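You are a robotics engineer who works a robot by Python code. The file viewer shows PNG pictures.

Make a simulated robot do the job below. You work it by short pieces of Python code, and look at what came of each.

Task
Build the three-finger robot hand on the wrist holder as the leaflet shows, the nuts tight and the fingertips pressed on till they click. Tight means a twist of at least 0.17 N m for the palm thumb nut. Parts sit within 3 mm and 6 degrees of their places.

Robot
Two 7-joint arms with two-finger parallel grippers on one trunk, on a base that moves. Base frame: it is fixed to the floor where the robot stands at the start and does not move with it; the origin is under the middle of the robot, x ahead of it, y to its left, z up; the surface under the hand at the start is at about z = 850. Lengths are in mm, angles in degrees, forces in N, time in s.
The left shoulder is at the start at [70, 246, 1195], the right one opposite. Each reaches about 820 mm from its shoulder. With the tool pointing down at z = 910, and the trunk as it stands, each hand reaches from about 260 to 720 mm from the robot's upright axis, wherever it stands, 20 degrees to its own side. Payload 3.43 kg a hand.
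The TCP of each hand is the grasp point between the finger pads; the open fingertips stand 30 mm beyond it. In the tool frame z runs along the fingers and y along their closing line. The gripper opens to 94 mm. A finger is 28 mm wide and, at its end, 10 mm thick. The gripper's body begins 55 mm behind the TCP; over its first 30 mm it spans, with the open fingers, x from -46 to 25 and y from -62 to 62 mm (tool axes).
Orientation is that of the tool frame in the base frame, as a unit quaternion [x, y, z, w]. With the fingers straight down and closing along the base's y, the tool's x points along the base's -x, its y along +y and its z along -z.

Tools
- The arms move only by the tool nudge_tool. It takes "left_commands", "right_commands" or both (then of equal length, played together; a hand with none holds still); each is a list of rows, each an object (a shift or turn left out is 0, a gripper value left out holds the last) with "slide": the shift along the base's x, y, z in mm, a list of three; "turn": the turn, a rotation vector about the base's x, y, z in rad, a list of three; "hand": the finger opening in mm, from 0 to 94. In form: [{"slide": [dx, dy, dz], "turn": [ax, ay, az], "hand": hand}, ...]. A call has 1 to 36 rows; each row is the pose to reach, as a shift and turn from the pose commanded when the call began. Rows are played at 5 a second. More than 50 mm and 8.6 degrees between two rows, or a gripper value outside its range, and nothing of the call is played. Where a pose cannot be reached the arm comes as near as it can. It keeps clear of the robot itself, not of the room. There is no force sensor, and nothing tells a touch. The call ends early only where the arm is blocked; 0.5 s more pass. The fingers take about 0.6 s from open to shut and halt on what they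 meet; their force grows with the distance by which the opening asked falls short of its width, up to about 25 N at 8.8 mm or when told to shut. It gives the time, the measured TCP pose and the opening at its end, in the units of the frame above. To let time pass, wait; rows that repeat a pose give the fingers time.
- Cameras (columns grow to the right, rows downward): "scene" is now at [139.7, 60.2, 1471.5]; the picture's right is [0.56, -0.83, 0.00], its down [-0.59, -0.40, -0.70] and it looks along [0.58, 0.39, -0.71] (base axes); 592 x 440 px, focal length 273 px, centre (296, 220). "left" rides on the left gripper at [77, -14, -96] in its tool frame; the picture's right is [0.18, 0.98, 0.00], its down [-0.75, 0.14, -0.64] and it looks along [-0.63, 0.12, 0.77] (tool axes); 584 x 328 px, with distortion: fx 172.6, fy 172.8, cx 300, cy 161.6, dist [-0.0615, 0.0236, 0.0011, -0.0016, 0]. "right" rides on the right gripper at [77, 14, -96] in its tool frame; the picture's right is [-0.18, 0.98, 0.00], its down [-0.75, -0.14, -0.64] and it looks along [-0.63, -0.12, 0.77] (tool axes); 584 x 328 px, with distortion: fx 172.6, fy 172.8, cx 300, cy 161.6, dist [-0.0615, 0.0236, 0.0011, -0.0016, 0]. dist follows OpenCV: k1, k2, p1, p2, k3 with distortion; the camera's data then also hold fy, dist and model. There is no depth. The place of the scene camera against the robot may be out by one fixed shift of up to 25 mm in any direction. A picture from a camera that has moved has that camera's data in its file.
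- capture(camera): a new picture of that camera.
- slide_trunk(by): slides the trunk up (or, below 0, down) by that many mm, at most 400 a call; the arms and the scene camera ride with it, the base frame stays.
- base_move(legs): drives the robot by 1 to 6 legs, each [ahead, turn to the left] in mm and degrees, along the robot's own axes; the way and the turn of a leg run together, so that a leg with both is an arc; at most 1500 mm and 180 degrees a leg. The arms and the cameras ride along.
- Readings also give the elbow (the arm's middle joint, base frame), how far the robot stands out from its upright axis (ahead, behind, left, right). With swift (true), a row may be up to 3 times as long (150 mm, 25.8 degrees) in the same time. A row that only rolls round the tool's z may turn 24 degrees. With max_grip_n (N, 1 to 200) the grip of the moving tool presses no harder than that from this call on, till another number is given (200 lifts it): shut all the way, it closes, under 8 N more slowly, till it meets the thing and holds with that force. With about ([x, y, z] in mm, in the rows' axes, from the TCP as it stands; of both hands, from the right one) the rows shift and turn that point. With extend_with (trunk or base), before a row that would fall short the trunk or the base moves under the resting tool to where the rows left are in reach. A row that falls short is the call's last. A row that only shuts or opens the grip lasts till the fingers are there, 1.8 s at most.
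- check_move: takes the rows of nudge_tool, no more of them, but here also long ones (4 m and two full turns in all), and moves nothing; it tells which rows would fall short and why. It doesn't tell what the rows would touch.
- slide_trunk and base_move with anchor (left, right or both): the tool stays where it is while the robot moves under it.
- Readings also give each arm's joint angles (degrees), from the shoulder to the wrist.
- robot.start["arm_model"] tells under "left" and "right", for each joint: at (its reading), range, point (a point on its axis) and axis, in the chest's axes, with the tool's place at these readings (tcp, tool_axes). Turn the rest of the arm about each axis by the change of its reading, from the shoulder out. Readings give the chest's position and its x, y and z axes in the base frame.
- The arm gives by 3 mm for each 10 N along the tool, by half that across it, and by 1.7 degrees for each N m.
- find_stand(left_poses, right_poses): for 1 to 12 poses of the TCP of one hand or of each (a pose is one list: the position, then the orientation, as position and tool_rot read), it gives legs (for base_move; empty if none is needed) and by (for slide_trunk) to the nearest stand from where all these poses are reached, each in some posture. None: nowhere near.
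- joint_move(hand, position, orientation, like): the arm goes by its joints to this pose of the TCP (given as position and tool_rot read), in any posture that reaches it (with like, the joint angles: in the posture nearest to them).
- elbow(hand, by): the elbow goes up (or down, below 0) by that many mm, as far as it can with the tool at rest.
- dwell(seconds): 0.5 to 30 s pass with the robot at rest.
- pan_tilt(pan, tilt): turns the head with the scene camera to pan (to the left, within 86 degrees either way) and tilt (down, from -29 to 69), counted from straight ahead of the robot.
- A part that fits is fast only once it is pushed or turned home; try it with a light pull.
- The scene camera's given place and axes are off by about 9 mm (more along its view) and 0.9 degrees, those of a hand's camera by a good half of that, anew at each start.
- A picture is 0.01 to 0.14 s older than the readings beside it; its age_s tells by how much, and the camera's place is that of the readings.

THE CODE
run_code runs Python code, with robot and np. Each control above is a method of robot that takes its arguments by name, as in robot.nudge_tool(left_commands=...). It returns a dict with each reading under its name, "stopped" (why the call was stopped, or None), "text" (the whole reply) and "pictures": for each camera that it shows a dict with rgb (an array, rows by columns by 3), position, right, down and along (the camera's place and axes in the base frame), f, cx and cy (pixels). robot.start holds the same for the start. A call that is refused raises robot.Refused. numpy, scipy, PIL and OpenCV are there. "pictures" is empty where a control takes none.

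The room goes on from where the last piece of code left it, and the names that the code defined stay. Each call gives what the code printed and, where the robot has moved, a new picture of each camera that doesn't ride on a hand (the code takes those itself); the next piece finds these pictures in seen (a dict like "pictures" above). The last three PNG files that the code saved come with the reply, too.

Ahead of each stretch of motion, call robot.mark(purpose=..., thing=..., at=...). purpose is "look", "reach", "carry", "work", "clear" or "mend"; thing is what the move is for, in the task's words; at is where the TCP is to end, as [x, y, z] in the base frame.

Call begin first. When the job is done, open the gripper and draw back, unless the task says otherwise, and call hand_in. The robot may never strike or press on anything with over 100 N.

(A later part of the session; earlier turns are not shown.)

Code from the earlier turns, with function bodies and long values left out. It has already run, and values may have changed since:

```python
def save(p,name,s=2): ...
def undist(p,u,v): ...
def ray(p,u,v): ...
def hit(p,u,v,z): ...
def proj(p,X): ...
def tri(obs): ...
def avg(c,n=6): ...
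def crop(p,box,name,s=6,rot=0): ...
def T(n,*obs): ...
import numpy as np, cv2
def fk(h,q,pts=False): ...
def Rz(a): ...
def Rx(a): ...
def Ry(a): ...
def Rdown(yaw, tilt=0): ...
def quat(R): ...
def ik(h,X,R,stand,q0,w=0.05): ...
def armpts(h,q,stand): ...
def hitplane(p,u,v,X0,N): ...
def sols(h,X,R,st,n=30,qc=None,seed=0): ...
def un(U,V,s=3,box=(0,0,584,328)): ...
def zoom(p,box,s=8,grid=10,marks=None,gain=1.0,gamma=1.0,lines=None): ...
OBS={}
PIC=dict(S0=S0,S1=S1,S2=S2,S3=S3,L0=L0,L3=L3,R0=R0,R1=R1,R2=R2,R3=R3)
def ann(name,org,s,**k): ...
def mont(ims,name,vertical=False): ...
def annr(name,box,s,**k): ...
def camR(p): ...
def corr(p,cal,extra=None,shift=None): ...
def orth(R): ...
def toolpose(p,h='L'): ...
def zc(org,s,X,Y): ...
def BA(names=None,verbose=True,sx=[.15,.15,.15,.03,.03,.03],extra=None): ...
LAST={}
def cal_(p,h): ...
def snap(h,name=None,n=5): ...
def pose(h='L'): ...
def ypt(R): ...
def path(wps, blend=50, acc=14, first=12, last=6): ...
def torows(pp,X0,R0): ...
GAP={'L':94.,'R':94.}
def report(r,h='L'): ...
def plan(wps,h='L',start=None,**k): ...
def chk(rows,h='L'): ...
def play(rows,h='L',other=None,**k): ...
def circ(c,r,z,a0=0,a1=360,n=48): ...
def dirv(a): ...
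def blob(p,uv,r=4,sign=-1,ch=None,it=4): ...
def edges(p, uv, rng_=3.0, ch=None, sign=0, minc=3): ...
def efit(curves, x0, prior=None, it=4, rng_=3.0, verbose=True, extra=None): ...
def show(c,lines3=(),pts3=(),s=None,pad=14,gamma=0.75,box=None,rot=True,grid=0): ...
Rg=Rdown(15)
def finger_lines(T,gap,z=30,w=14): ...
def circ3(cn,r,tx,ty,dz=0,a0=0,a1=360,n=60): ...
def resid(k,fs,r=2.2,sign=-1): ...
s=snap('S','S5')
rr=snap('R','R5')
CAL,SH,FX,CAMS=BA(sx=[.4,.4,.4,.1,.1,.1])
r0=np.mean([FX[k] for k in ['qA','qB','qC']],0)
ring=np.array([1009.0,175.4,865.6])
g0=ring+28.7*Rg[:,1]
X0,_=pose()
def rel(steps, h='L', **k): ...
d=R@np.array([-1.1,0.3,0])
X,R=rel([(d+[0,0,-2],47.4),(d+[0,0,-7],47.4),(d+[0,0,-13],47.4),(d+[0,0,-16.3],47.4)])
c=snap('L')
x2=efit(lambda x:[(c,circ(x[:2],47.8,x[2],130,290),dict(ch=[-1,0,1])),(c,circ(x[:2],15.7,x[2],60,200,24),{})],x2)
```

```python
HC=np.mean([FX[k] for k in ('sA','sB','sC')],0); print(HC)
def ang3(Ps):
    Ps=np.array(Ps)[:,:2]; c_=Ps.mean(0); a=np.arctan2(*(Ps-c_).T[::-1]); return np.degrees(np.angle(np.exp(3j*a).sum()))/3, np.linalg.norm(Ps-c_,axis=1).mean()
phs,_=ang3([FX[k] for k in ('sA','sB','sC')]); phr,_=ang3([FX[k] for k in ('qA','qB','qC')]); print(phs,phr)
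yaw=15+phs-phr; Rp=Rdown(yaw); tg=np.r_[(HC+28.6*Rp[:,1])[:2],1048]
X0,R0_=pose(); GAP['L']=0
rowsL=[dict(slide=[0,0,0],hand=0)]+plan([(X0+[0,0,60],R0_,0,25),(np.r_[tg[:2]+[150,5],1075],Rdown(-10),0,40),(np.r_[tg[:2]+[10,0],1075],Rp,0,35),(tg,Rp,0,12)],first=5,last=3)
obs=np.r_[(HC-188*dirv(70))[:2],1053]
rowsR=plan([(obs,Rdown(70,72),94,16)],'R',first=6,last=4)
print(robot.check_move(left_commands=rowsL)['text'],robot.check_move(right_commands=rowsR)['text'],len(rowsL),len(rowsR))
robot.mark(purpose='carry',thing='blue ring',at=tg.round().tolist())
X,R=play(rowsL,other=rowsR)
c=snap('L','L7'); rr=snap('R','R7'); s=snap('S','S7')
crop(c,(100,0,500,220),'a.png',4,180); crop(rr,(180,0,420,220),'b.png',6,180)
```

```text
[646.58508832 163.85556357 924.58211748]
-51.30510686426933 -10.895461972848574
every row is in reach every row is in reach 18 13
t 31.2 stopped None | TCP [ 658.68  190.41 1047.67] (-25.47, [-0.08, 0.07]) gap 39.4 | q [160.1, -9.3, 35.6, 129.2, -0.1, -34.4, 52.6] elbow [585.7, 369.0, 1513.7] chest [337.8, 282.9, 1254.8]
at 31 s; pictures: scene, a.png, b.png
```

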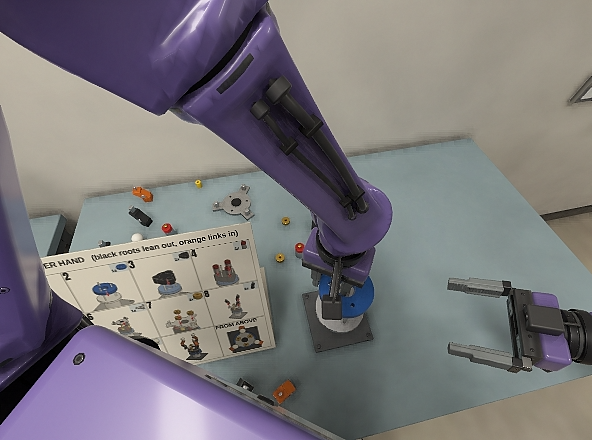

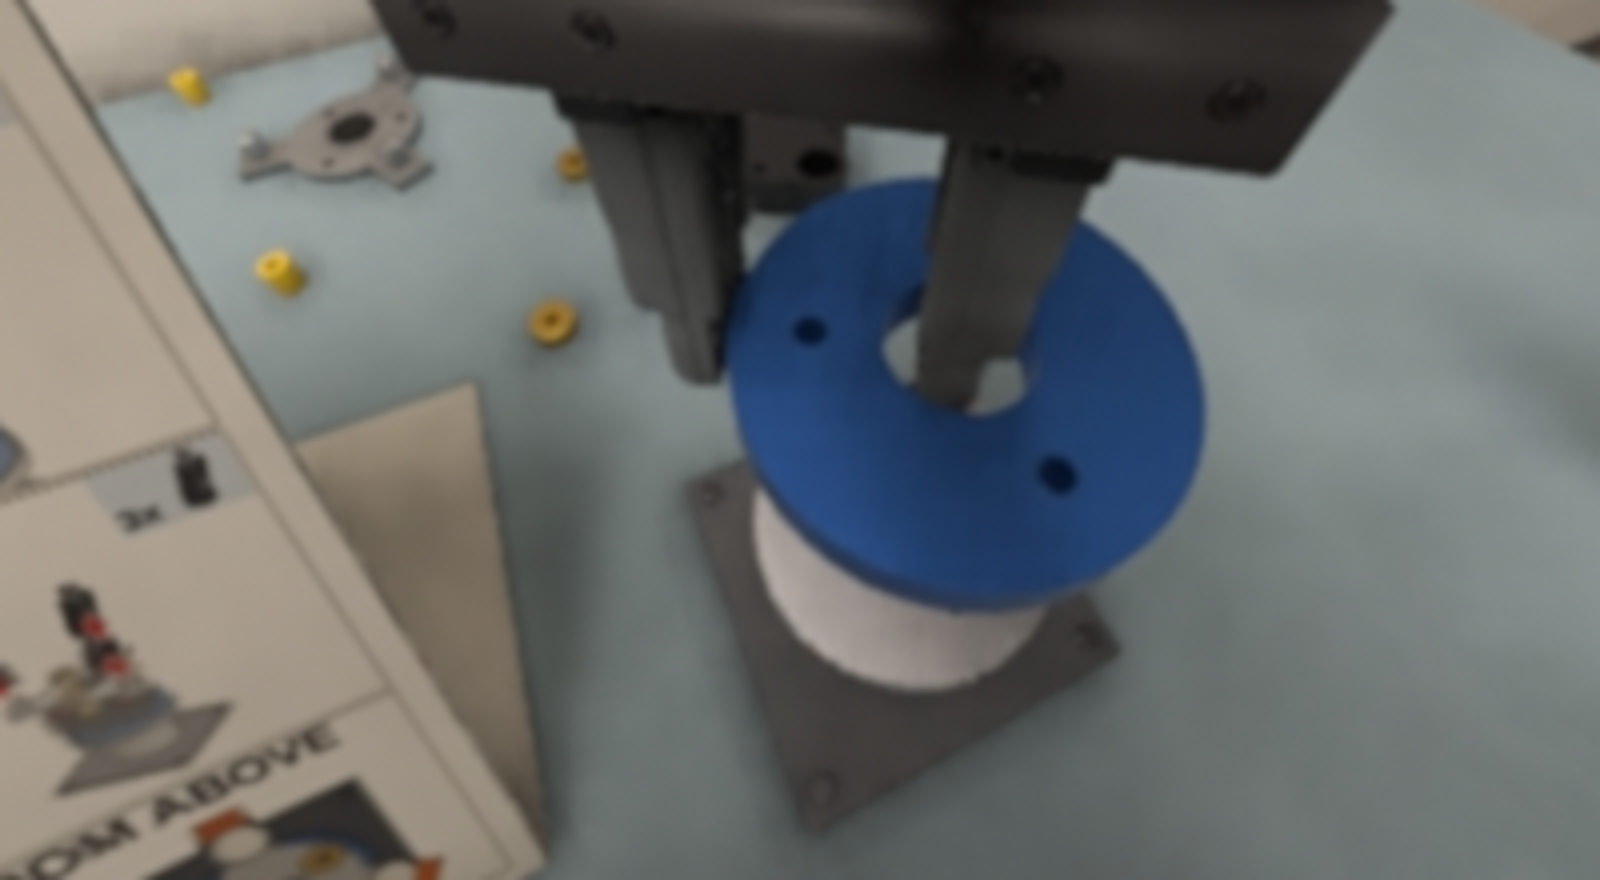

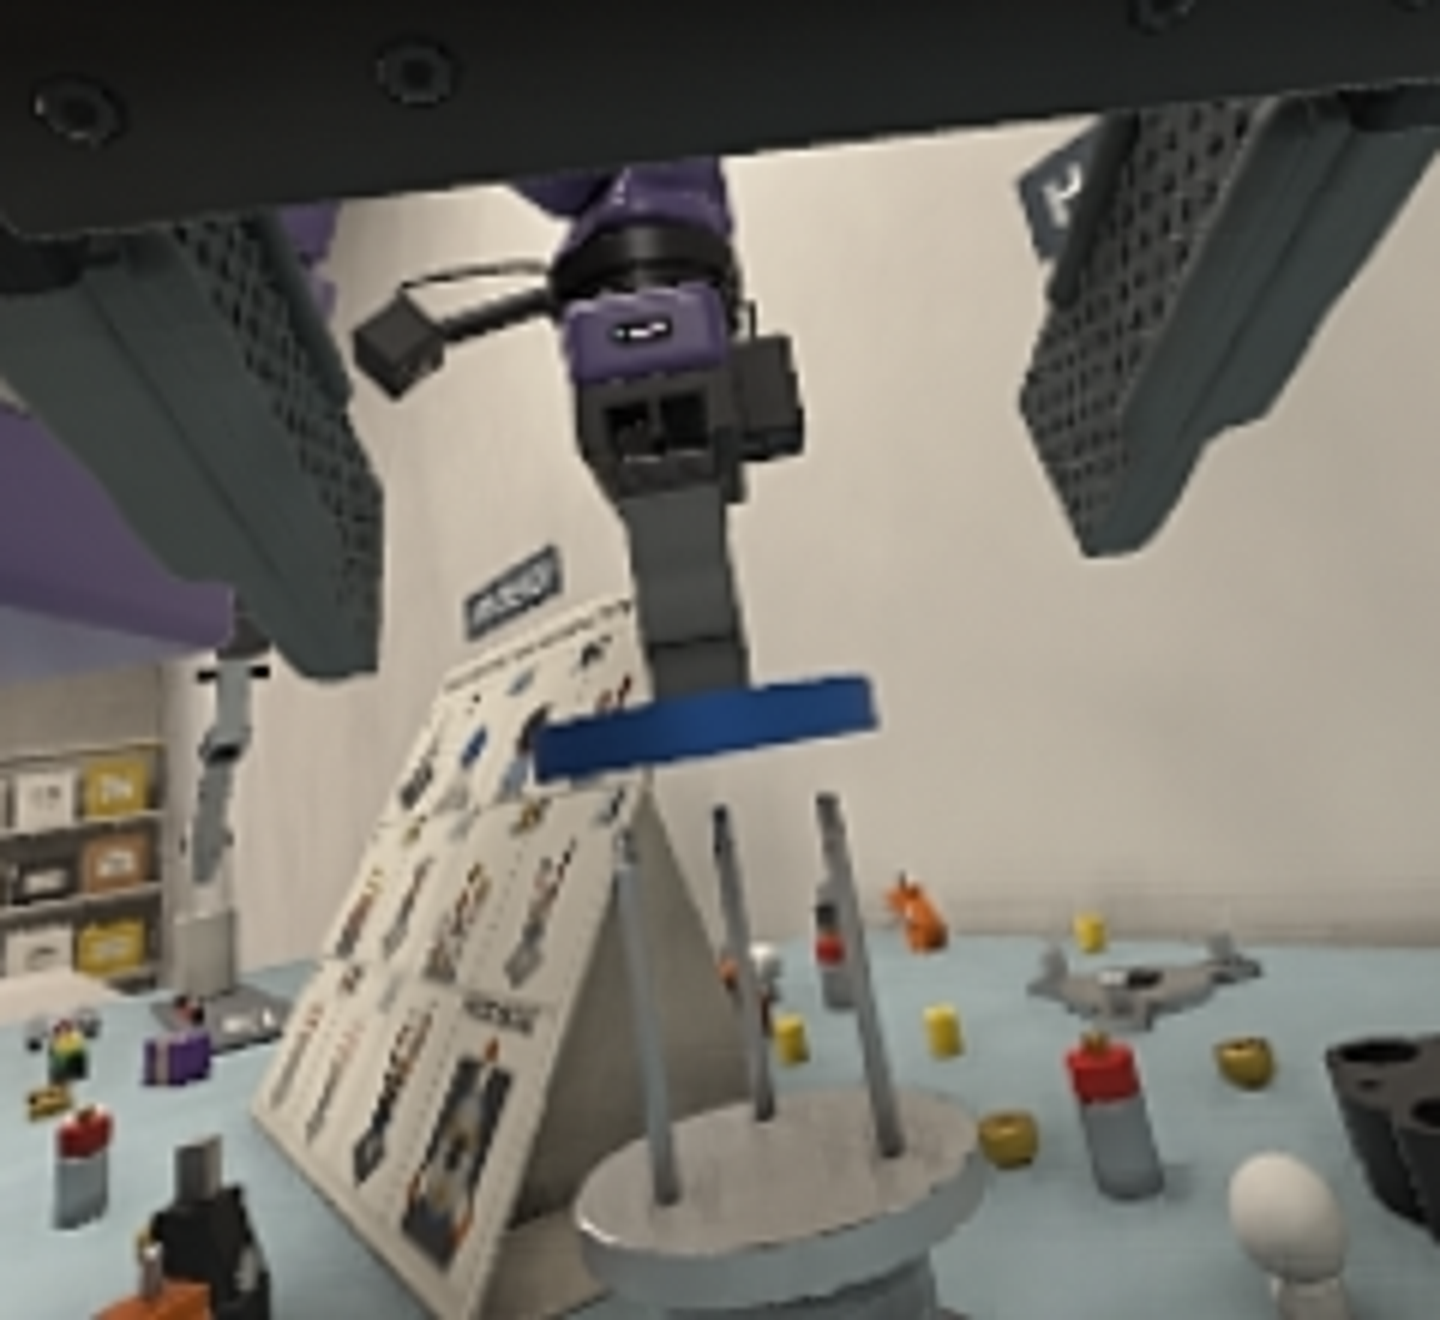

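```python
annr('L7',(100,0,500,220),4,hs4=(710,492),hs1=(820,790),hs2=(1088,634),nut2=(552,320),y2=(274,264),y1=(183,79),sc=(350,128),foot=(474,382),phC=(760,168))
annr('R7',(180,0,420,220),6,sA=(667,1196),sB=(891,1150),sC=(763,1114),tip2=(1284,1217),nut2=(1005,1120),nut3=(1243,1043),m2=(1095,1035),y2=(940,1010),y3=(788,1018),y1=(1088,917),m1=(85,1108),lbl=(250,1112),b1=(197,1140),o1=(150,1250),sc=(1145,977))
OBS['S7']={f:blob(s,proj(s,FX[f])[0],2.2) for f in ['nut2','nut3','shA','shB','shC']}
OBS['S7'].update({f:OBS['S3'][f]+(proj(s,FX[f])[0]-proj(CAMS['S3'],FX[f])[0]) for f in []})
CAL,SH,FX,CAMS=BA(sx=[.5,.5,.5,.12,.12,.12])
print({k:FX[k].round(1).tolist() for k in ['sA','sB','sC','hs1','hs2','hs4']})
```

```text
S [ 1.64  7.61 10.61 -0.37 -0.77  0.04] [1.54 2.09 2.62 0.09 0.08 0.07]
L [ 5.15  5.32 -7.31 -0.38  0.33  0.28] [0.38 0.63 0.67 0.1  0.09 0.08]
R [ 0.07  5.1   1.41 -0.44  0.62 -0.37] [0.45 0.69 0.6  0.08 0.07 0.08]
shift [-1.9  1.4 -9.8] g [ 13.08  27.49  23.08  39.91  21.89 -65.16]
tool res [[-0.5, -0.0], [-0.5, 0.5], [0.1, 0.1], [0.0, -0.0], [-0.0, -0.2], [-0.1, -0.3], [-0.3, -0.0], [-0.1, 0.2], [0.2, -0.1], [0.3, -0.4], [-1.2, 0.0], [-1.2, -0.1], [0.2, 0.1], [0.1, 0.1], [0.1, -0.1], [0.2, -0.2], [0.3, -0.5], [-0.2, -0.2], [-0.4, -0.4], [-0.3, -0.5], [0.2, -0.2], [-0.0, -0.7]]
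S3 rms 0.17 [ 0.05  0.08  0.3  -0.04  0.03 -0.03] []
L3 rms 0.14 [-0.02 -0.39 -0.3  -0.05 -0.02 -0.01] []
R3 rms 0.29 [-0.37 -0.12 -0.74  0.23 -0.04 -0.07] [('hs3', [0.2, -1.0])]
S2 rms 0.20 [ 0.09 -0.   -0.3   0.08 -0.01  0.03] []
L0 rms 0.26 [ 0.78  0.56 -0.34  0.   -0.01  0.04] []
R0 rms 0.26 [ 0.48  0.24 -0.29  0.02 -0.06 -0.03] []
S0 rms 0.16 [ 0.08 -0.05  0.02 -0.04  0.02 -0.01] []
S1 rms 0.20 [-0.13  0.03  0.08  0.04 -0.04  0.05] []
R1 rms 0.23 [-0.34 -0.12 -0.06 -0.05  0.06  0.23] []
R2 rms 0.32 [ 0.35 -0.28  0.5   0.11 -0.17 -0.03] []
L4 rms 0.07 [ 0.13  0.09  0.32  0.11 -0.03 -0.1 ] []
S5 rms 0.08 [-0.04  0.   -0.05 -0.    0.01 -0.02] []
L5 rms 0.07 [-0.49 -0.21 -0.1  -0.08  0.05  0.07] []
R5 rms 0.36 [ 0.02 -0.02  0.01  0.06  0.02  0.01] [('qA', [0.6, -0.7])]
L7 rms 0.20 [-0.48  0.12  0.52  0.04  0.01 -0.01] []
R7 rms 0.41 [ 1.23 -0.09  0.28 -0.15  0.06 -0.07] [('sc', [1.9, -0.0])]
S7 rms 0.08 [ 0.02  0.   -0.05 -0.01  0.02 -0.  ] []
{'sA': [615.9, 159.4, 923.0], 'sB': [665.8, 140.0, 923.0], 'sC': [657.5, 193.0, 922.9], 'hs1': [583.8, 210.6, 861.7], 'hs2': [601.7, 101.4, 863.3], 'hs4': [693.1, 227.6, 860.5]}
at 31 s; pictures: none, as the robot has not moved
```

```python
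lib4=r'''
def cyl_sides(c,cn,r,z0,z1,n=10):
    d=np.array(cn[:2])-c['position'][:2]; D=np.linalg.norm(d); a=np.arctan2(-d[1],-d[0]); b=np.arccos(min(r/D,1))
    return [np.stack([np.full(n,cn[0]+r*np.cos(a+s_*b)),np.full(n,cn[1]+r*np.sin(a+s_*b)),np.linspace(z0,z1,n)],-1) for s_ in (1,-1)]
def az_to(c,cn): 
    d=c['position'][:2]-np.array(cn[:2]); return np.degrees(np.arctan2(d[1],d[0]))
def tri3(cn,r,ph): return [np.array([cn[0],cn[1],0])+r*dirv(ph+120*k) for k in range(3)]
def getc(name):
    c=dict(CAMS[name])
    if name[0]!='S': c['T']=toolpose(PIC[name],name[0])
    return c
'''
exec(lib4)
rr=cal_(PIC['R7'],'R'); c=cal_(PIC['L7'],'L'); c['T']=toolpose(PIC['L7']); s=CAMS['S7']
def holderR(x,cam):
    out=[]
    for p_ in tri3(x[:2],31,x[2]): out+=[(cam,l,{}) for l in cyl_sides(cam,p_,x[3],935,995,14)]
    a=az_to(cam,x); out+=[(cam,circ(x[:2],x[5],x[4],a-75,a+75,30),{}),(cam,circ(x[:2],x[5],x[4],a+100,a+260,30),{})]
    return out
hR=efit(lambda x:holderR(x,rr),[646.4,164.1,-51.3,2.5,923,49.5],prior=[3,3,2,1,2,2],rng_=2)
def ringR(x,cam):
    a=az_to(cam,x)
    return [(cam,l,dict(ch=[-1,0,1])) for l in cyl_sides(cam,x,47.9,x[2]-12,x[2]-2,6)]+[(cam,circ(x,47.9,x[2],a-60,a+60,20),dict(ch=[-1,0,1])),(cam,circ(x,47.9,x[2]-14,a-60,a+60,20),dict(ch=[-1,0,1]))]
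rR=efit(lambda x:ringR(x,rr),[646.4,164.1,1030],prior=[3,3,3],rng_=2)
show(rr,[l for _,l,_ in holderR(hR,rr)+ringR(rR,rr)]).save('a.png')
# left camera
def ringL(x): return [(c,circ3(x[:3],47.9,x[3],x[4],0,-130,-45,20),dict(ch=[-1,0,1])),(c,circ3(x[:3],47.9,x[3],x[4],0,-10,50,14),dict(ch=[-1,0,1])),(c,circ3(x[:3],47.9,x[3],x[4],-14,115,190,20),dict(ch=[-1,0,1])),(c,circ3(x[:3],15.7,x[3],x[4],0,70,190,14),dict(ch=[-1,0,1]))]
rL=efit(ringL,[646.4,164.1,1030.3,0,0],prior=[3,3,1,.5,.5])
hol=[hit(c,*blob(c,(500-X_/4-.5,220-Y_/4-.5),7),rL[2]) for X_,Y_ in [(809,330),(1057,474)]]
print('holes',[(h_.round(2),np.degrees(np.arctan2(*(h_-rL[:3])[1::-1])).round(2),np.linalg.norm(h_-rL[:3]).round(2)) for h_ in hol])
hL=efit(lambda x:[(c,circ(x,hR[5],x[2],85,215,30),{})],[646.4,164.1,923],prior=[3,3,1])
show(c,[l for _,l,_ in ringL(rL)]+[circ(hL,hR[5],hL[2])],[np.r_[p_[:2],rL[2]] for p_ in tri3(hL,31,-51.3)]).save('b.png')
```

```text
fit [645.61 165.55 -50.82   2.75 921.95  50.43] med|r| px 0.32 n 139
fit [ 646.75  171.44 1031.15] med|r| px 0.09 n 55
fit [ 6.47300e+02  1.64780e+02  1.02919e+03  2.20000e-01 -3.40000e-01] med|r| px 0.24 n 67
holes [(array([ 658.22,  194.19, 1029.19]), np.float64(69.64), np.float64(31.37)), (array([ 616.58,  158.79, 1029.19]), np.float64(-168.97), np.float64(31.31))]
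fit [647.8  164.01 921.22] med|r| px 0.15 n 33
at 31 s; pictures: a.png, b.png
```

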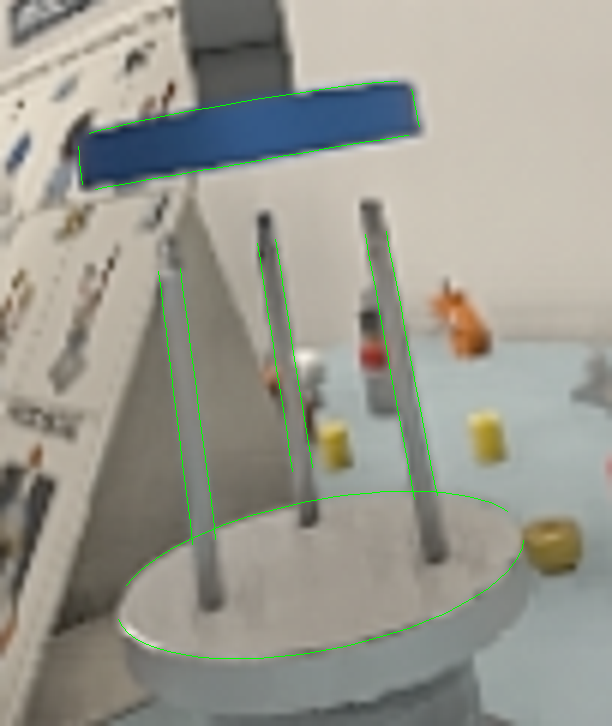

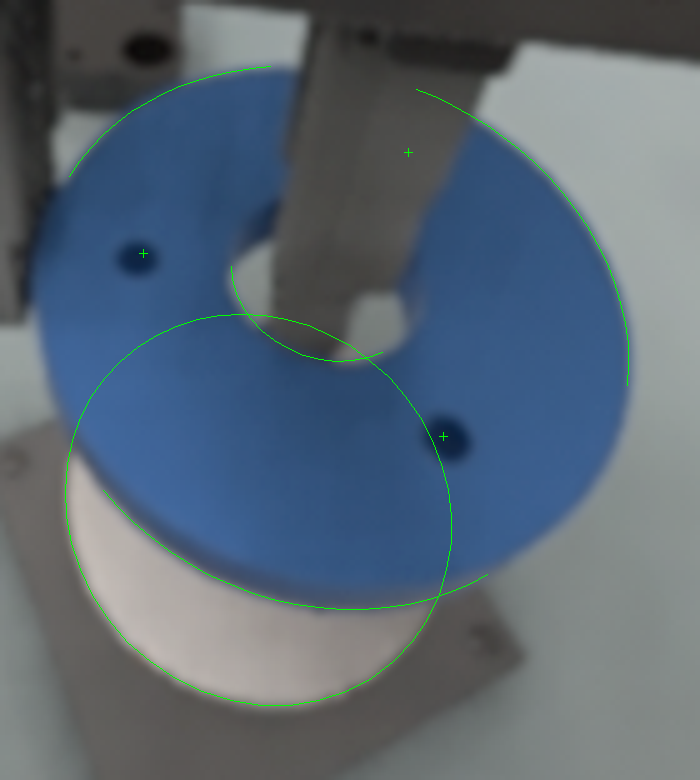

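```python
X,R=pose()
def corr_rows(dxy,dyaw,piv,zs,hand,X=None):
    # shift dxy and turn dyaw about the vertical through piv, done in the first row; zs: heights of the rows
    X=pose()[0] if X is None else X
    v=np.r_[(X-np.r_[piv[:2],0])[:2],0]; d=Rz(dyaw)@v-v+[dxy[0],dxy[1],0]
    return [(d+[0,0,z],hand,[0,0,dyaw]) for z in zs]
robot.mark(purpose='carry',thing='blue ring',at=[659,189,954])
X,R=rel(corr_rows([0.55,-0.75],-1.3,rL,[-4,-9,-12,-15,-18,-22,-26],0))
c=snap('L'); rr=snap('R')
rR=efit(lambda x:ringR(x,rr),[646.75,171,1005],prior=[3,3,3],rng_=2)
mont([show(c,box=(170,30,370,170),s=4),show(rr,box=(250,0,350,130),s=6)],'a.png')
```

```text
t 33.0 stopped None | TCP [ 659.84  187.5  1021.8 ] (-26.82, [-0.04, 0.12]) gap 39.4 | q [156.0, -12.3, 34.4, 128.1, -1.9, -29.8, 50.6] elbow [595.5, 347.1, 1500.0] chest [338.0, 283.1, 1254.8]
fit [ 647.24  169.09 1005.68] med|r| px 0.16 n 55
at 33 s; pictures: scene, a.png
```

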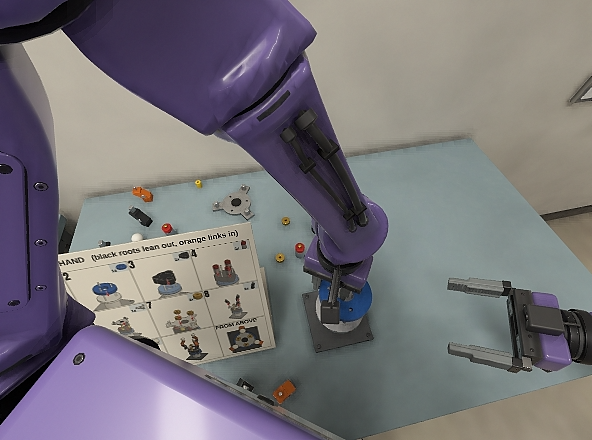

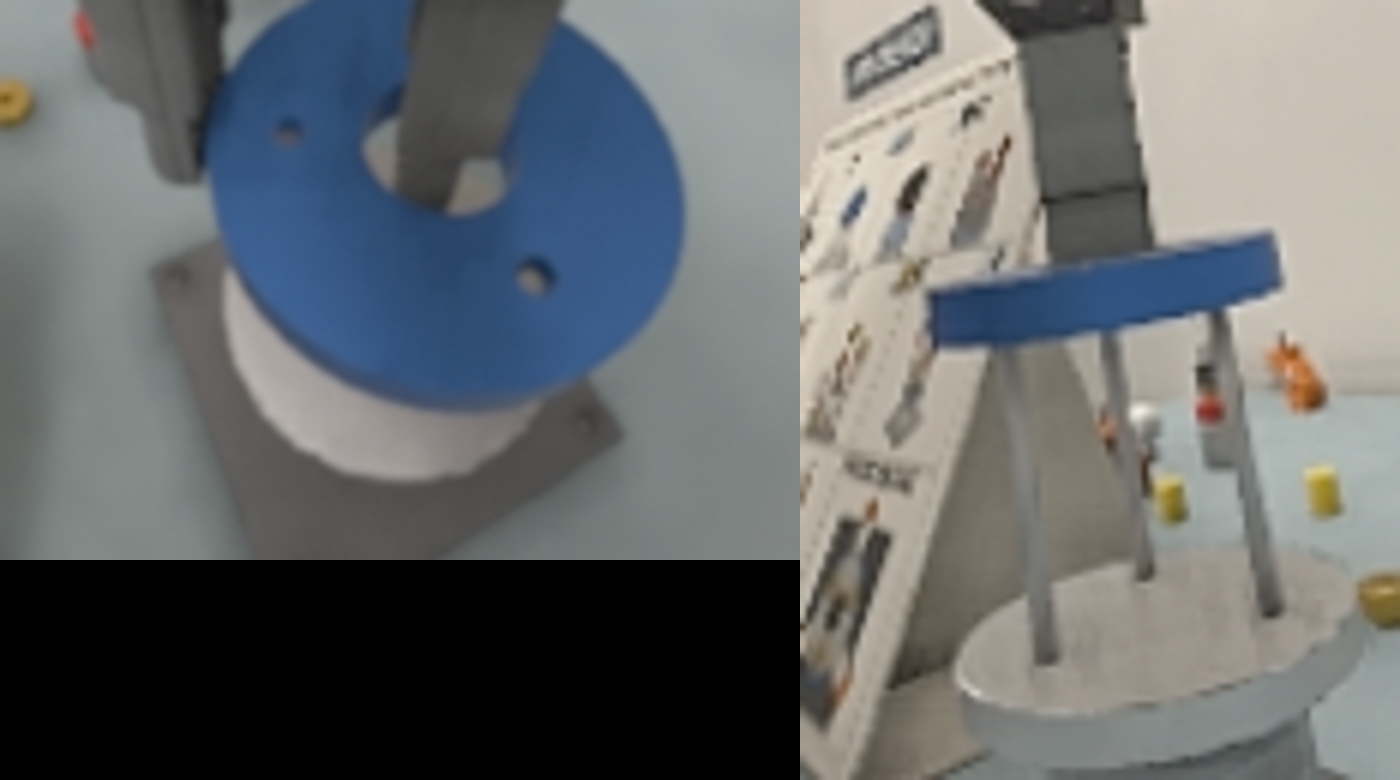

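```python
X,R=rel([([0,0,z],0) for z in [-8,-20,-34,-48,-58,-64,-67.5,-69.5]])
c=snap('L','L8'); rr=snap('R','R8')
rR=efit(lambda x:ringR(x,rr),[646.75,168,937],prior=[3,3,3],rng_=2)
mont([show(c,box=(170,30,370,200),s=4),show(rr,[l for _,l,_ in ringR(rR,rr)],box=(240,0,360,130),s=6)],'a.png')
palm=np.mean([FX[k] for k in ('phA','phB','phC')],0); php,rp=ang3([FX[k] for k in ('phA','phB','phC')]); print(palm,php,rp)
def palm_outline(x,z,lob=(36,17,40,12.5)):
    cx,cy,ph=x[:3]; out=[]
    for k in range(3):
        a=ph+60+120*k; lc=np.array([cx,cy,0])+lob[0]*dirv(a)
        out+=[circ(lc,lob[1],z,a-65,a+65,14),circ([cx,cy],lob[2],z,a+35,a+85,10),circ(lc,lob[3],z,0,360,20)]
    return out
mont([show(getc(nm),palm_outline([*palm[:2],php],palm[2]),s=12) for nm in ['S3','L3']],'b.png')
```

```text
t 35.7 stopped None | TCP [660.24 188.2  952.74] (-26.85, [-0.1, 0.07]) gap 39.4 | q [136.9, -8.7, 33.4, 124.5, -43.8, -25.2, 83.5] elbow [674.7, 329.6, 1448.5] chest [337.8, 283.1, 1255.1]
fit [647.1  168.51 935.28] med|r| px 0.12 n 50
[883.82732447 150.3107565  881.31842808] 24.795583944670337 31.091254970854752
at 36 s; pictures: scene, a.png, b.png
```

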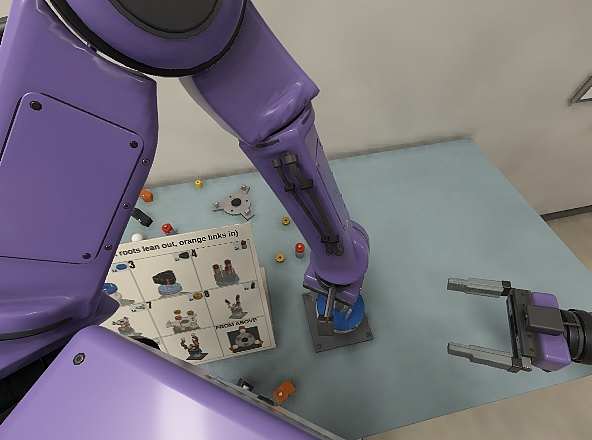

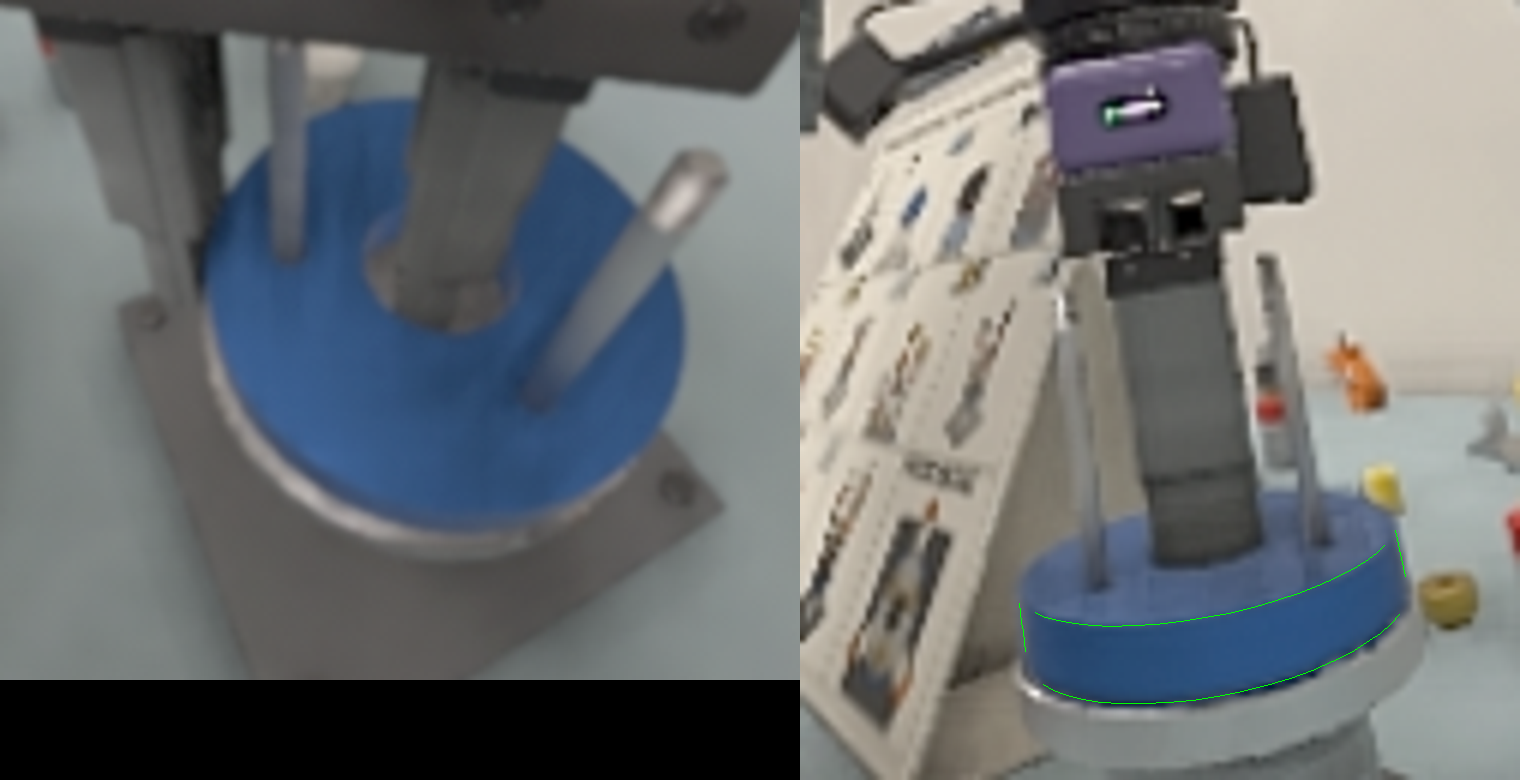

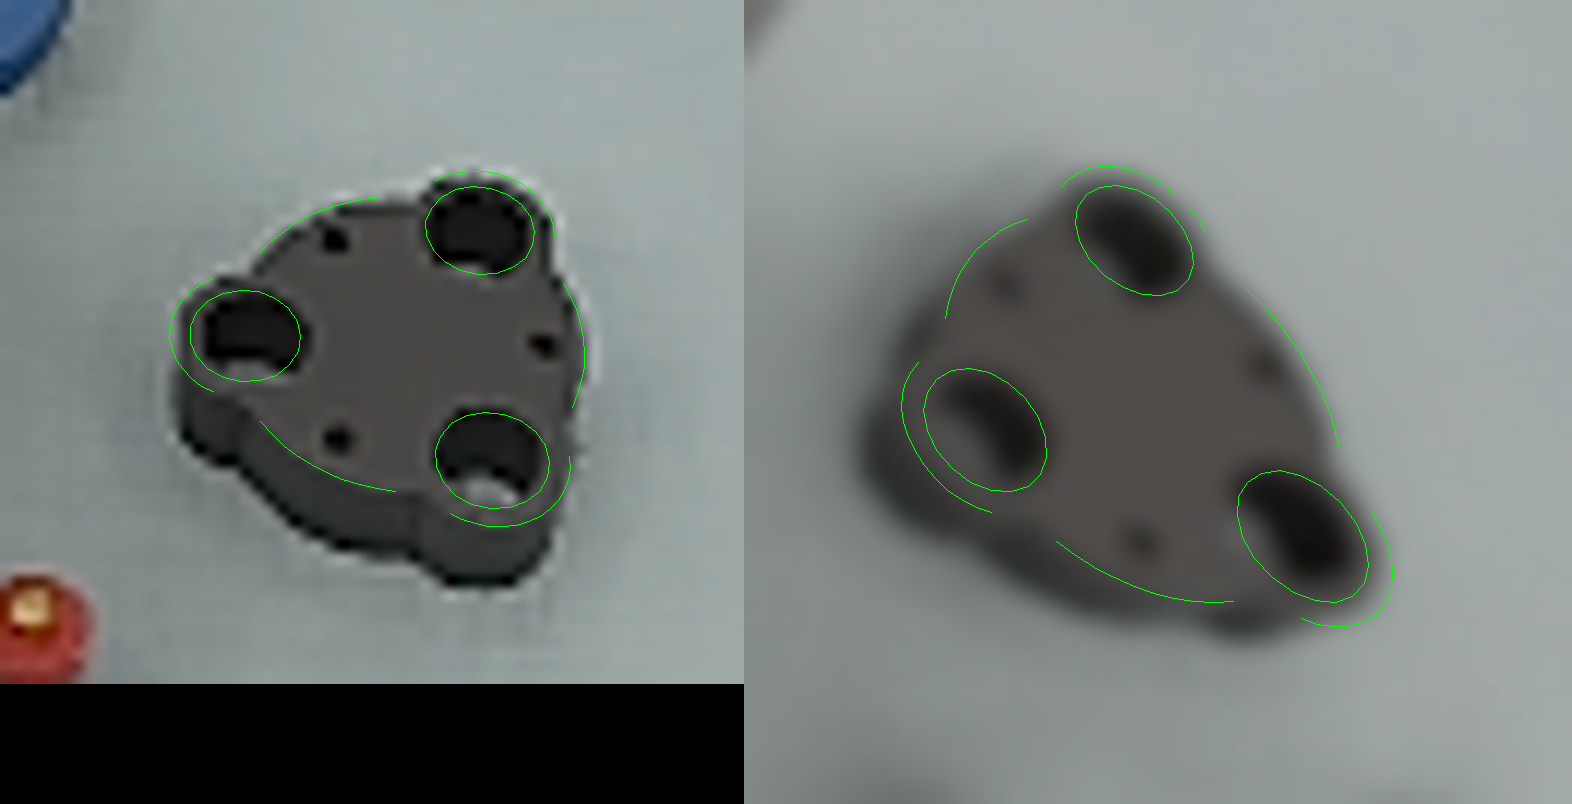

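```python
X0,R0_=pose(); GAP['L']=47
yawp=php-60; Rg=Rdown(yawp); g0=palm+12*dirv(yawp)
robot.mark(purpose='clear',thing='blue ring',at=[660,188,1050])
rows=[dict(slide=[0,0,0],hand=47)]+plan([(X0+[0,0,115],R0_,47,35,18),(np.r_[g0[:2]-[70,-15],1040],Rg,94,40),(np.r_[g0[:2],975],Rg,94,35),(np.r_[g0[:2],925],Rg,94,25)],first=6,last=3)
print(len(rows)); robot.mark(purpose='reach',thing='palm',at=[round(g0[0]),round(g0[1]),890])
X,R=play(rows)
c=snap('L','L9')
def palmC(x,c,arcs=True):
    out=[]
    for k in range(3):
        a=x[3]+60+120*k; lc=np.r_[x[:2],0]+x[4]*dirv(a)
        out+=[(c,circ(lc,x[5],x[2],0,360,30),{}),(c,circ(np.r_[x[:2],0]+31*dirv(a-60),x[6],x[2],0,360,16),{})]
    return out
xp=efit(lambda x:palmC(x,c),[*palm,php,34.5,12.5,3.2],prior=[3,3,1.5,3,1,1,1])
show(c,[l for _,l,_ in palmC(xp,c)]+palm_outline(xp[[0,1,3]],xp[2],(xp[4],17,40,xp[5]))+finger_lines(c['T'],94,z=27,w=13.5),gamma=0.5,s=7).save('a.png')
```

```text
15
t 39.5 stopped None | TCP [892.85 144.12 924.6 ] (-35.18, [0.13, -0.05]) gap 93.4 | q [108.1, 9.1, 35.0, 76.5, -36.1, -57.0, 48.3] elbow [773.0, 382.2, 1317.8] chest [337.3, 282.8, 1255.1]
fit [884.16 149.12 880.88  25.07  34.    12.14   3.1 ] med|r| px 0.12 n 137
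at 39 s; pictures: scene, a.png
```

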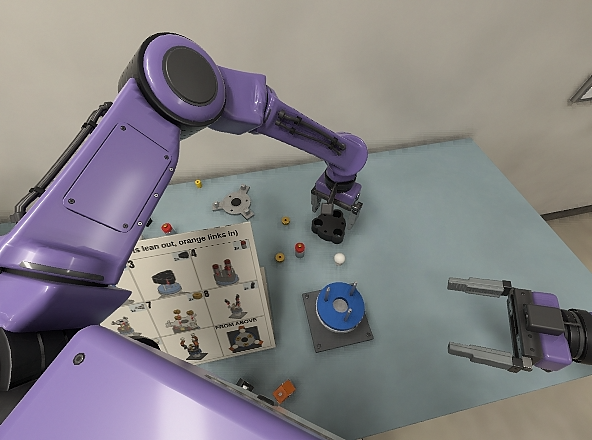

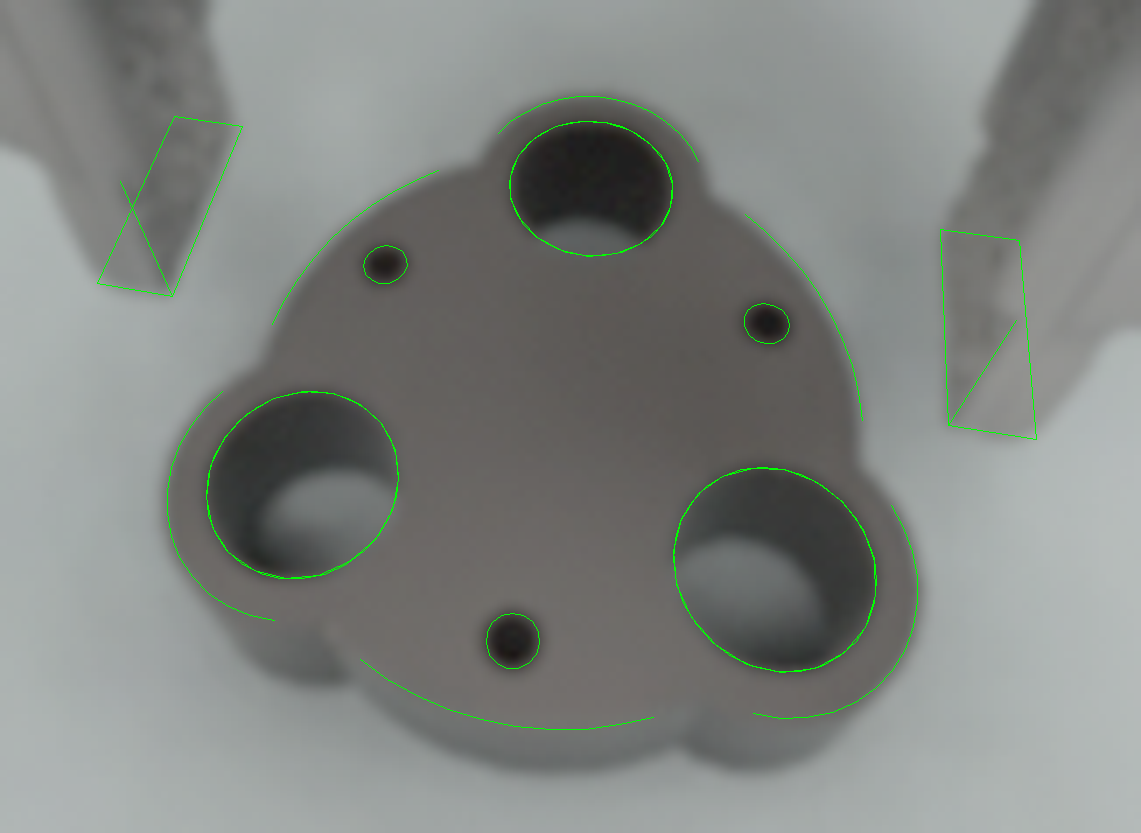

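```python
HC=np.array([647.0,163.8,0]); PHS=68.9
def grip_rows(Xg,Rg,gopen,first=8):
    X0,R0_=pose(); 
    mid=np.r_[Xg[:2],X0[2]-min(8,(X0[2]-Xg[2])/3)]
    rows=plan([(mid,Rg,gopen,12,4),(Xg,Rg,gopen,16)],first=first,last=4,start=(X0,R0_))
    rows.append(dict(rows[-1],hand=0)); return rows,(X0,R0_)
def cont(rows,start,frm,wps,**k):
    # continue rows with a path that begins at frm=(X,R,hand)
    return rows+torows(path([(*frm,40)]+list(wps),**k),*start)
yg=xp[3]-60; Rg=Rdown(yg); Xg=np.r_[(np.r_[xp[:2],0]+12*dirv(yg))[:2],xp[2]+8.3]
rows,st0=grip_rows(Xg,Rg,94)
robot.mark(purpose='reach',thing='palm',at=Xg.round().tolist())
X,R=play(rows)
c=snap('L'); xq=efit(lambda x:palmC(x,c),xp,prior=[3,3,1.5,3,.1,.1,.3]); print(R.T@(xq[:3]-X), xq[3]-ypt(R)[0])
yp=ypt(R)[0]+PHS-xq[3]; Rp=Rdown(yp); inh=R.T@(xq[:3]-X)
tg=np.r_[HC[:2],1012+30]-Rp@inh
robot.mark(purpose='carry',thing='palm',at=tg.round().tolist())
if LAST['r']['left_finger_gap']>70:
    X,R=play(plan([(X+[0,0,70],R,0,25),(np.r_[tg[:2]+[110,0],1070],Rdown(yp-10),0,40),(np.r_[tg[:2]+[5,0],1072],Rp,0,30),(tg,Rp,0,12)],first=5,last=3))
c=snap('L','L10'); rr=snap('R','R10')
xq=efit(lambda x:palmC(x,c),[*(X+R@inh),PHS,34,12.14,3.1],prior=[3,3,1.5,3,.1,.1,.3]); print(R.T@(xq[:3]-X), xq[3]-ypt(R)[0])
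hL=efit(lambda x:[(c,circ(x,47.9,x[2],115,260,30),dict(ch=[-1,0,1]))],[647,164,935.3],prior=[3,3,.7])
mont([show(c,[l for _,l,_ in palmC(xq,c)]+[circ(hL,47.9,hL[2])],gamma=0.5,s=5),show(rr,palm_outline(xq[[0,1,3]],xq[2]-30,(34,17,40,12.1))+[np.array([[*p_[:2],935],[*p_[:2],1002]]) for p_ in tri3(HC,31,PHS)],s=7)],'a.png')
```

```text
t 41.3 stopped None | TCP [894.76 142.81 889.41] (-35.16, [-0.05, 0.23]) gap 79.3 | q [102.9, 7.0, 33.9, 72.0, -36.7, -54.5, 46.6] elbow [771.8, 370.5, 1297.1] chest [337.5, 282.5, 1255.1]
fit [885.34 149.82 881.45  24.97  34.01  12.21   3.23] med|r| px 0.12 n 142
[11.7135638   0.29313282  7.99514415] 60.13155014820133
t 44.7 stopped None | TCP [ 658.33  166.17 1050.29] (8.89, [-0.01, -0.21]) gap 79.3 | q [151.9, -3.1, 40.4, 124.6, -17.8, -40.1, 106.0] elbow [631.5, 377.1, 1499.1] chest [337.8, 283.2, 1257.0]
fit [ 646.62  164.6  1042.35   69.08   34.02   12.22    3.2 ] med|r| px 0.17 n 138
[11.80462221  0.28871369  7.94359329] 60.18966949543926
fit [647.5  164.92 935.18] med|r| px 0.12 n 31
at 45 s; pictures: scene, a.png
```

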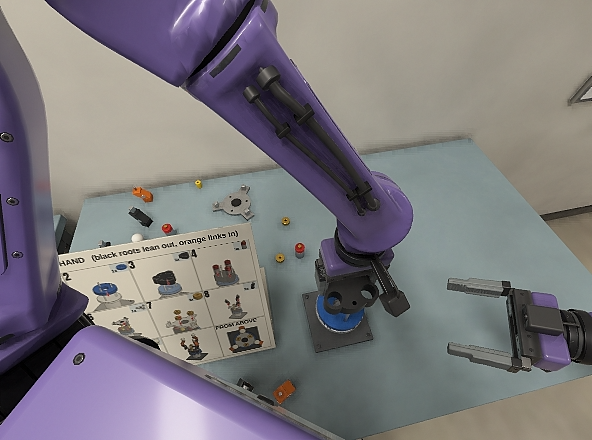

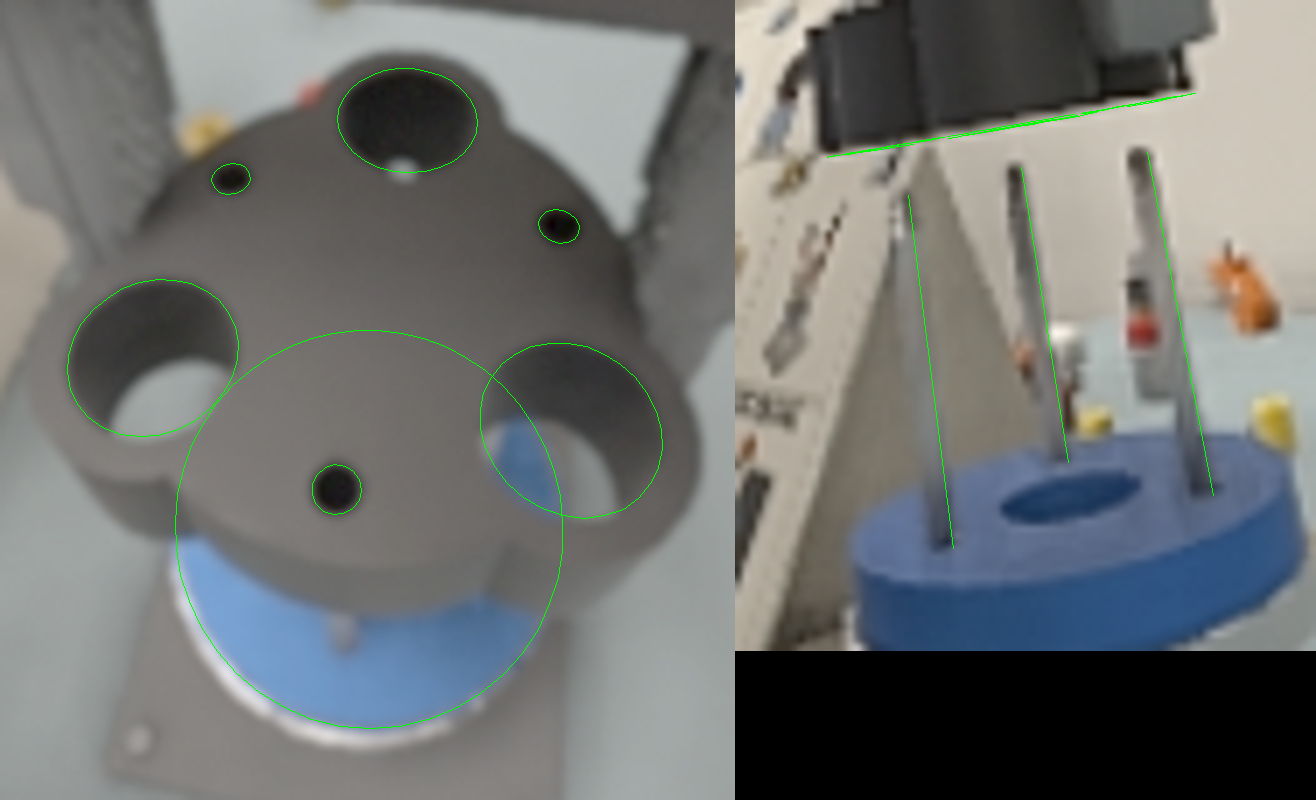

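```python
robot.mark(purpose='carry',thing='palm',at=[659,166,973])
Xh=X.copy()
X,R=rel(corr_rows([0.6,0.1],-0.1,xq,[-3,-7,-10,-13,-17,-22],0))
c=snap('L'); xq2=efit(lambda x:palmC(x,c),[*(X+R@inh),PHS,34,12.14,3.1],prior=[3,3,1.5,3,.1,.1,.3]); ih=R.T@(xq2[:3]-X); print(ih, Xh[2]-X[2])
if abs(Xh[2]-X[2]-22)<1.2 and abs(ih[2]-7.95)<0.7:
    X,R=rel([([0,0,z],0) for z in [-8,-20,-33,-44,-51,-54.5,-56.3]])
c=snap('L','L11'); rr=snap('R','R11')
xq2=efit(lambda x:palmC(x,c),[*(X+R@inh),PHS,34,12.14,3.1],prior=[3,3,1.5,3,.1,.1,.3]); print(R.T@(xq2[:3]-X))
mont([show(c,box=(170,20,400,200),s=4,gamma=0.5),show(rr,box=(240,0,360,130),s=6)],'a.png')
```

```text
t 46.2 stopped None | TCP [ 658.79  164.61 1031.67] (8.94, [-0.08, -0.05]) gap 79.3 | q [149.5, -5.7, 39.0, 123.9, -19.1, -36.9, 105.2] elbow [636.3, 363.3, 1493.7] chest [337.0, 283.7, 1256.6]
fit [ 647.05  163.02 1023.78   69.2    34.01   12.28    3.34] med|r| px 0.18 n 138
[11.83048787  0.2598518   7.90697771] 18.61923491978405
fit [ 647.02  163.02 1023.81   69.19   34.01   12.28    3.31] med|r| px 0.16 n 137
[11.85851231  0.26101553  7.88162729]
at 46 s; pictures: scene, a.png
```

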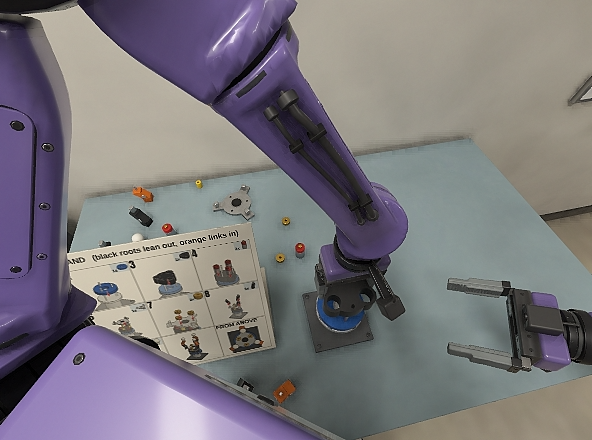

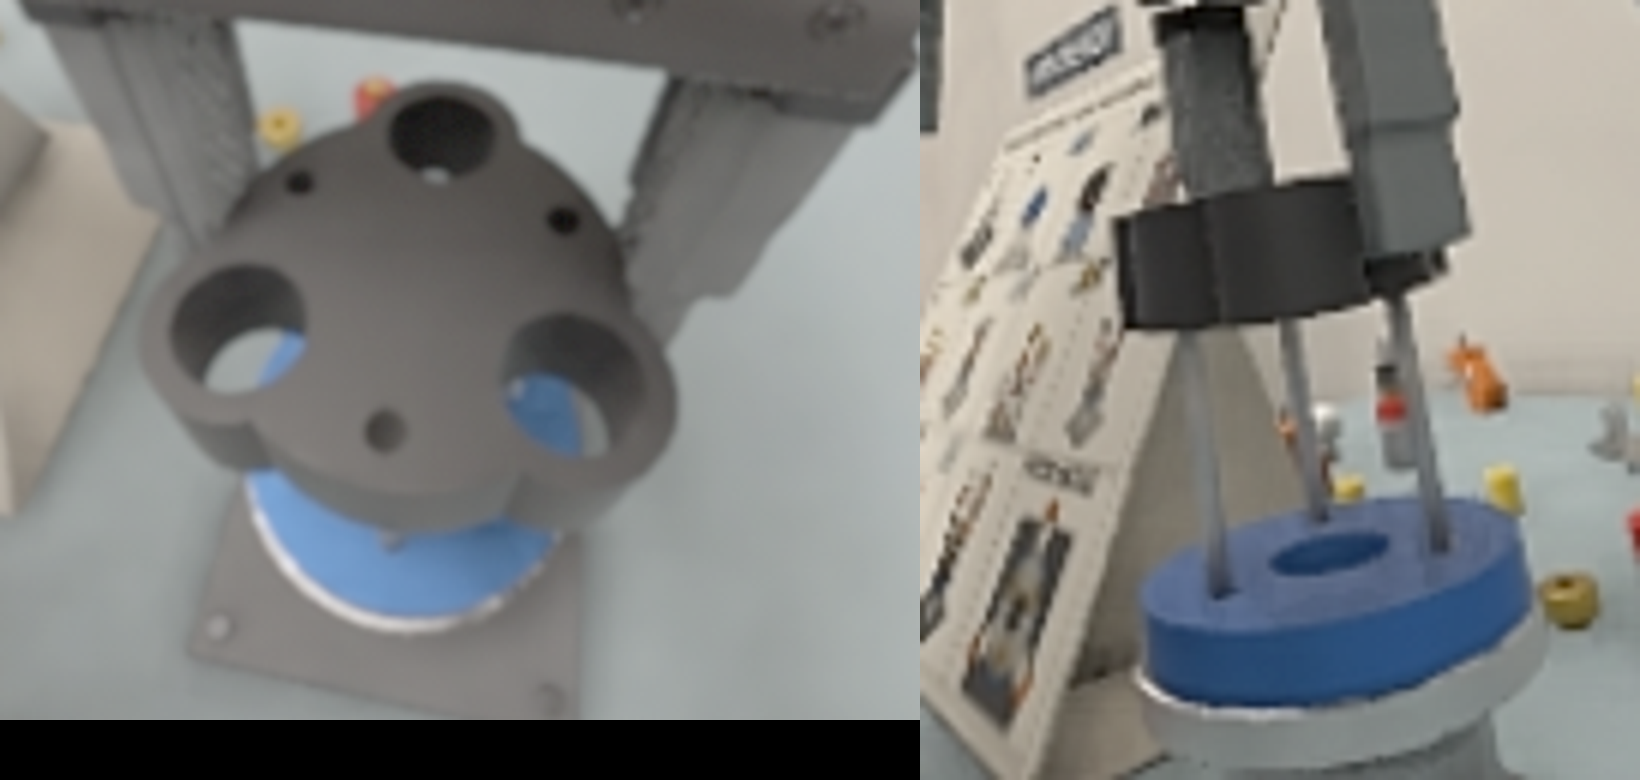

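```python
hL=efit(lambda x:[(c,circ(x,47.9,x[2],115,260,30),dict(ch=[-1,0,1]))],[647,164,935.3],prior=[3,3,.7])
print(LAST['r']['left_position'],LAST['r']['left_tool_rot'])
for nm,z0 in [('L8',935.3)]:
    k=cal_(PIC[nm],'L'); efit(lambda x:[(k,circ(x,47.9,x[2],a0,a1,20),dict(ch=[-1,0,1])) for a0,a1 in [(-130,-70),(-10,30)]]+[(k,circ(x,47.9,x[2]-14,120,200,20),dict(ch=[-1,0,1]))],[647,164,935.3],prior=[3,3,1])
```

```text
fit [647.72 163.11 935.24] med|r| px 0.14 n 29
[659.3, 165.2, 1031.4] [-0.077, 0.997, 0.0, 0.0]
fit [648.29 162.86 934.39] med|r| px 0.23 n 55
at 46 s; pictures: none, as the robot has not moved
```

```python
def palmR(x,cam,ph=PHS):
    out=[]
    lc=np.r_[x[:2],0]+34*dirv(ph+180)   # lobe toward the watcher
    a=az_to(cam,x)
    out+=[(cam,circ(lc,17,x[2]-30,a-60,a+40,10),{}),(cam,circ(lc,17,x[2],a-60,a+40,10),{})]
    l2=np.r_[x[:2],0]+34*dirv(ph+60)
    out+=[(cam,cyl_sides(cam,l2,17,x[2]-27,x[2]-3,10)[1],{})]
    return out
R10=cal_(PIC['R10'],'R'); R11=cal_(PIC['R11'],'R'); print(R10['position'],R11['position'])
a=efit(lambda x:palmR(x,R10),[646.6,164.6,1042.3],prior=[3,.3,3]); b=efit(lambda x:palmR(x,R11),[646.6,164.6,1023],prior=[3,.3,3])
mont([show(R10,[l for _,l,_ in palmR(a,R10)],box=(260,30,350,130),s=8),show(R11,[l for _,l,_ in palmR(b,R11)],box=(260,30,350,130),s=8)],'a.png')
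hL=efit(lambda x:[(c,circ(x,47.9,x[2],115,260,30),dict(ch=[-1,0,1]))],[647,164,935.3],prior=[3,3,10])
k=cal_(PIC['L10'],'L'); hL=efit(lambda x:[(k,circ(x,47.9,x[2],115,260,30),dict(ch=[-1,0,1]))],[647,164,935.3],prior=[3,3,10])
```

```text
[ 527.93831355 -116.76213528 1014.08934299] [ 528.73217411 -117.8613495  1014.29010666]
fit [ 644.57  164.6  1043.42] med|r| px 0.11 n 32
fit [ 646.06  164.64 1024.39] med|r| px 0.14 n 33
fit [647.75 163.13 934.78] med|r| px 0.13 n 29
fit [647.53 164.95 934.44] med|r| px 0.10 n 31
at 46 s; pictures: a.png
```

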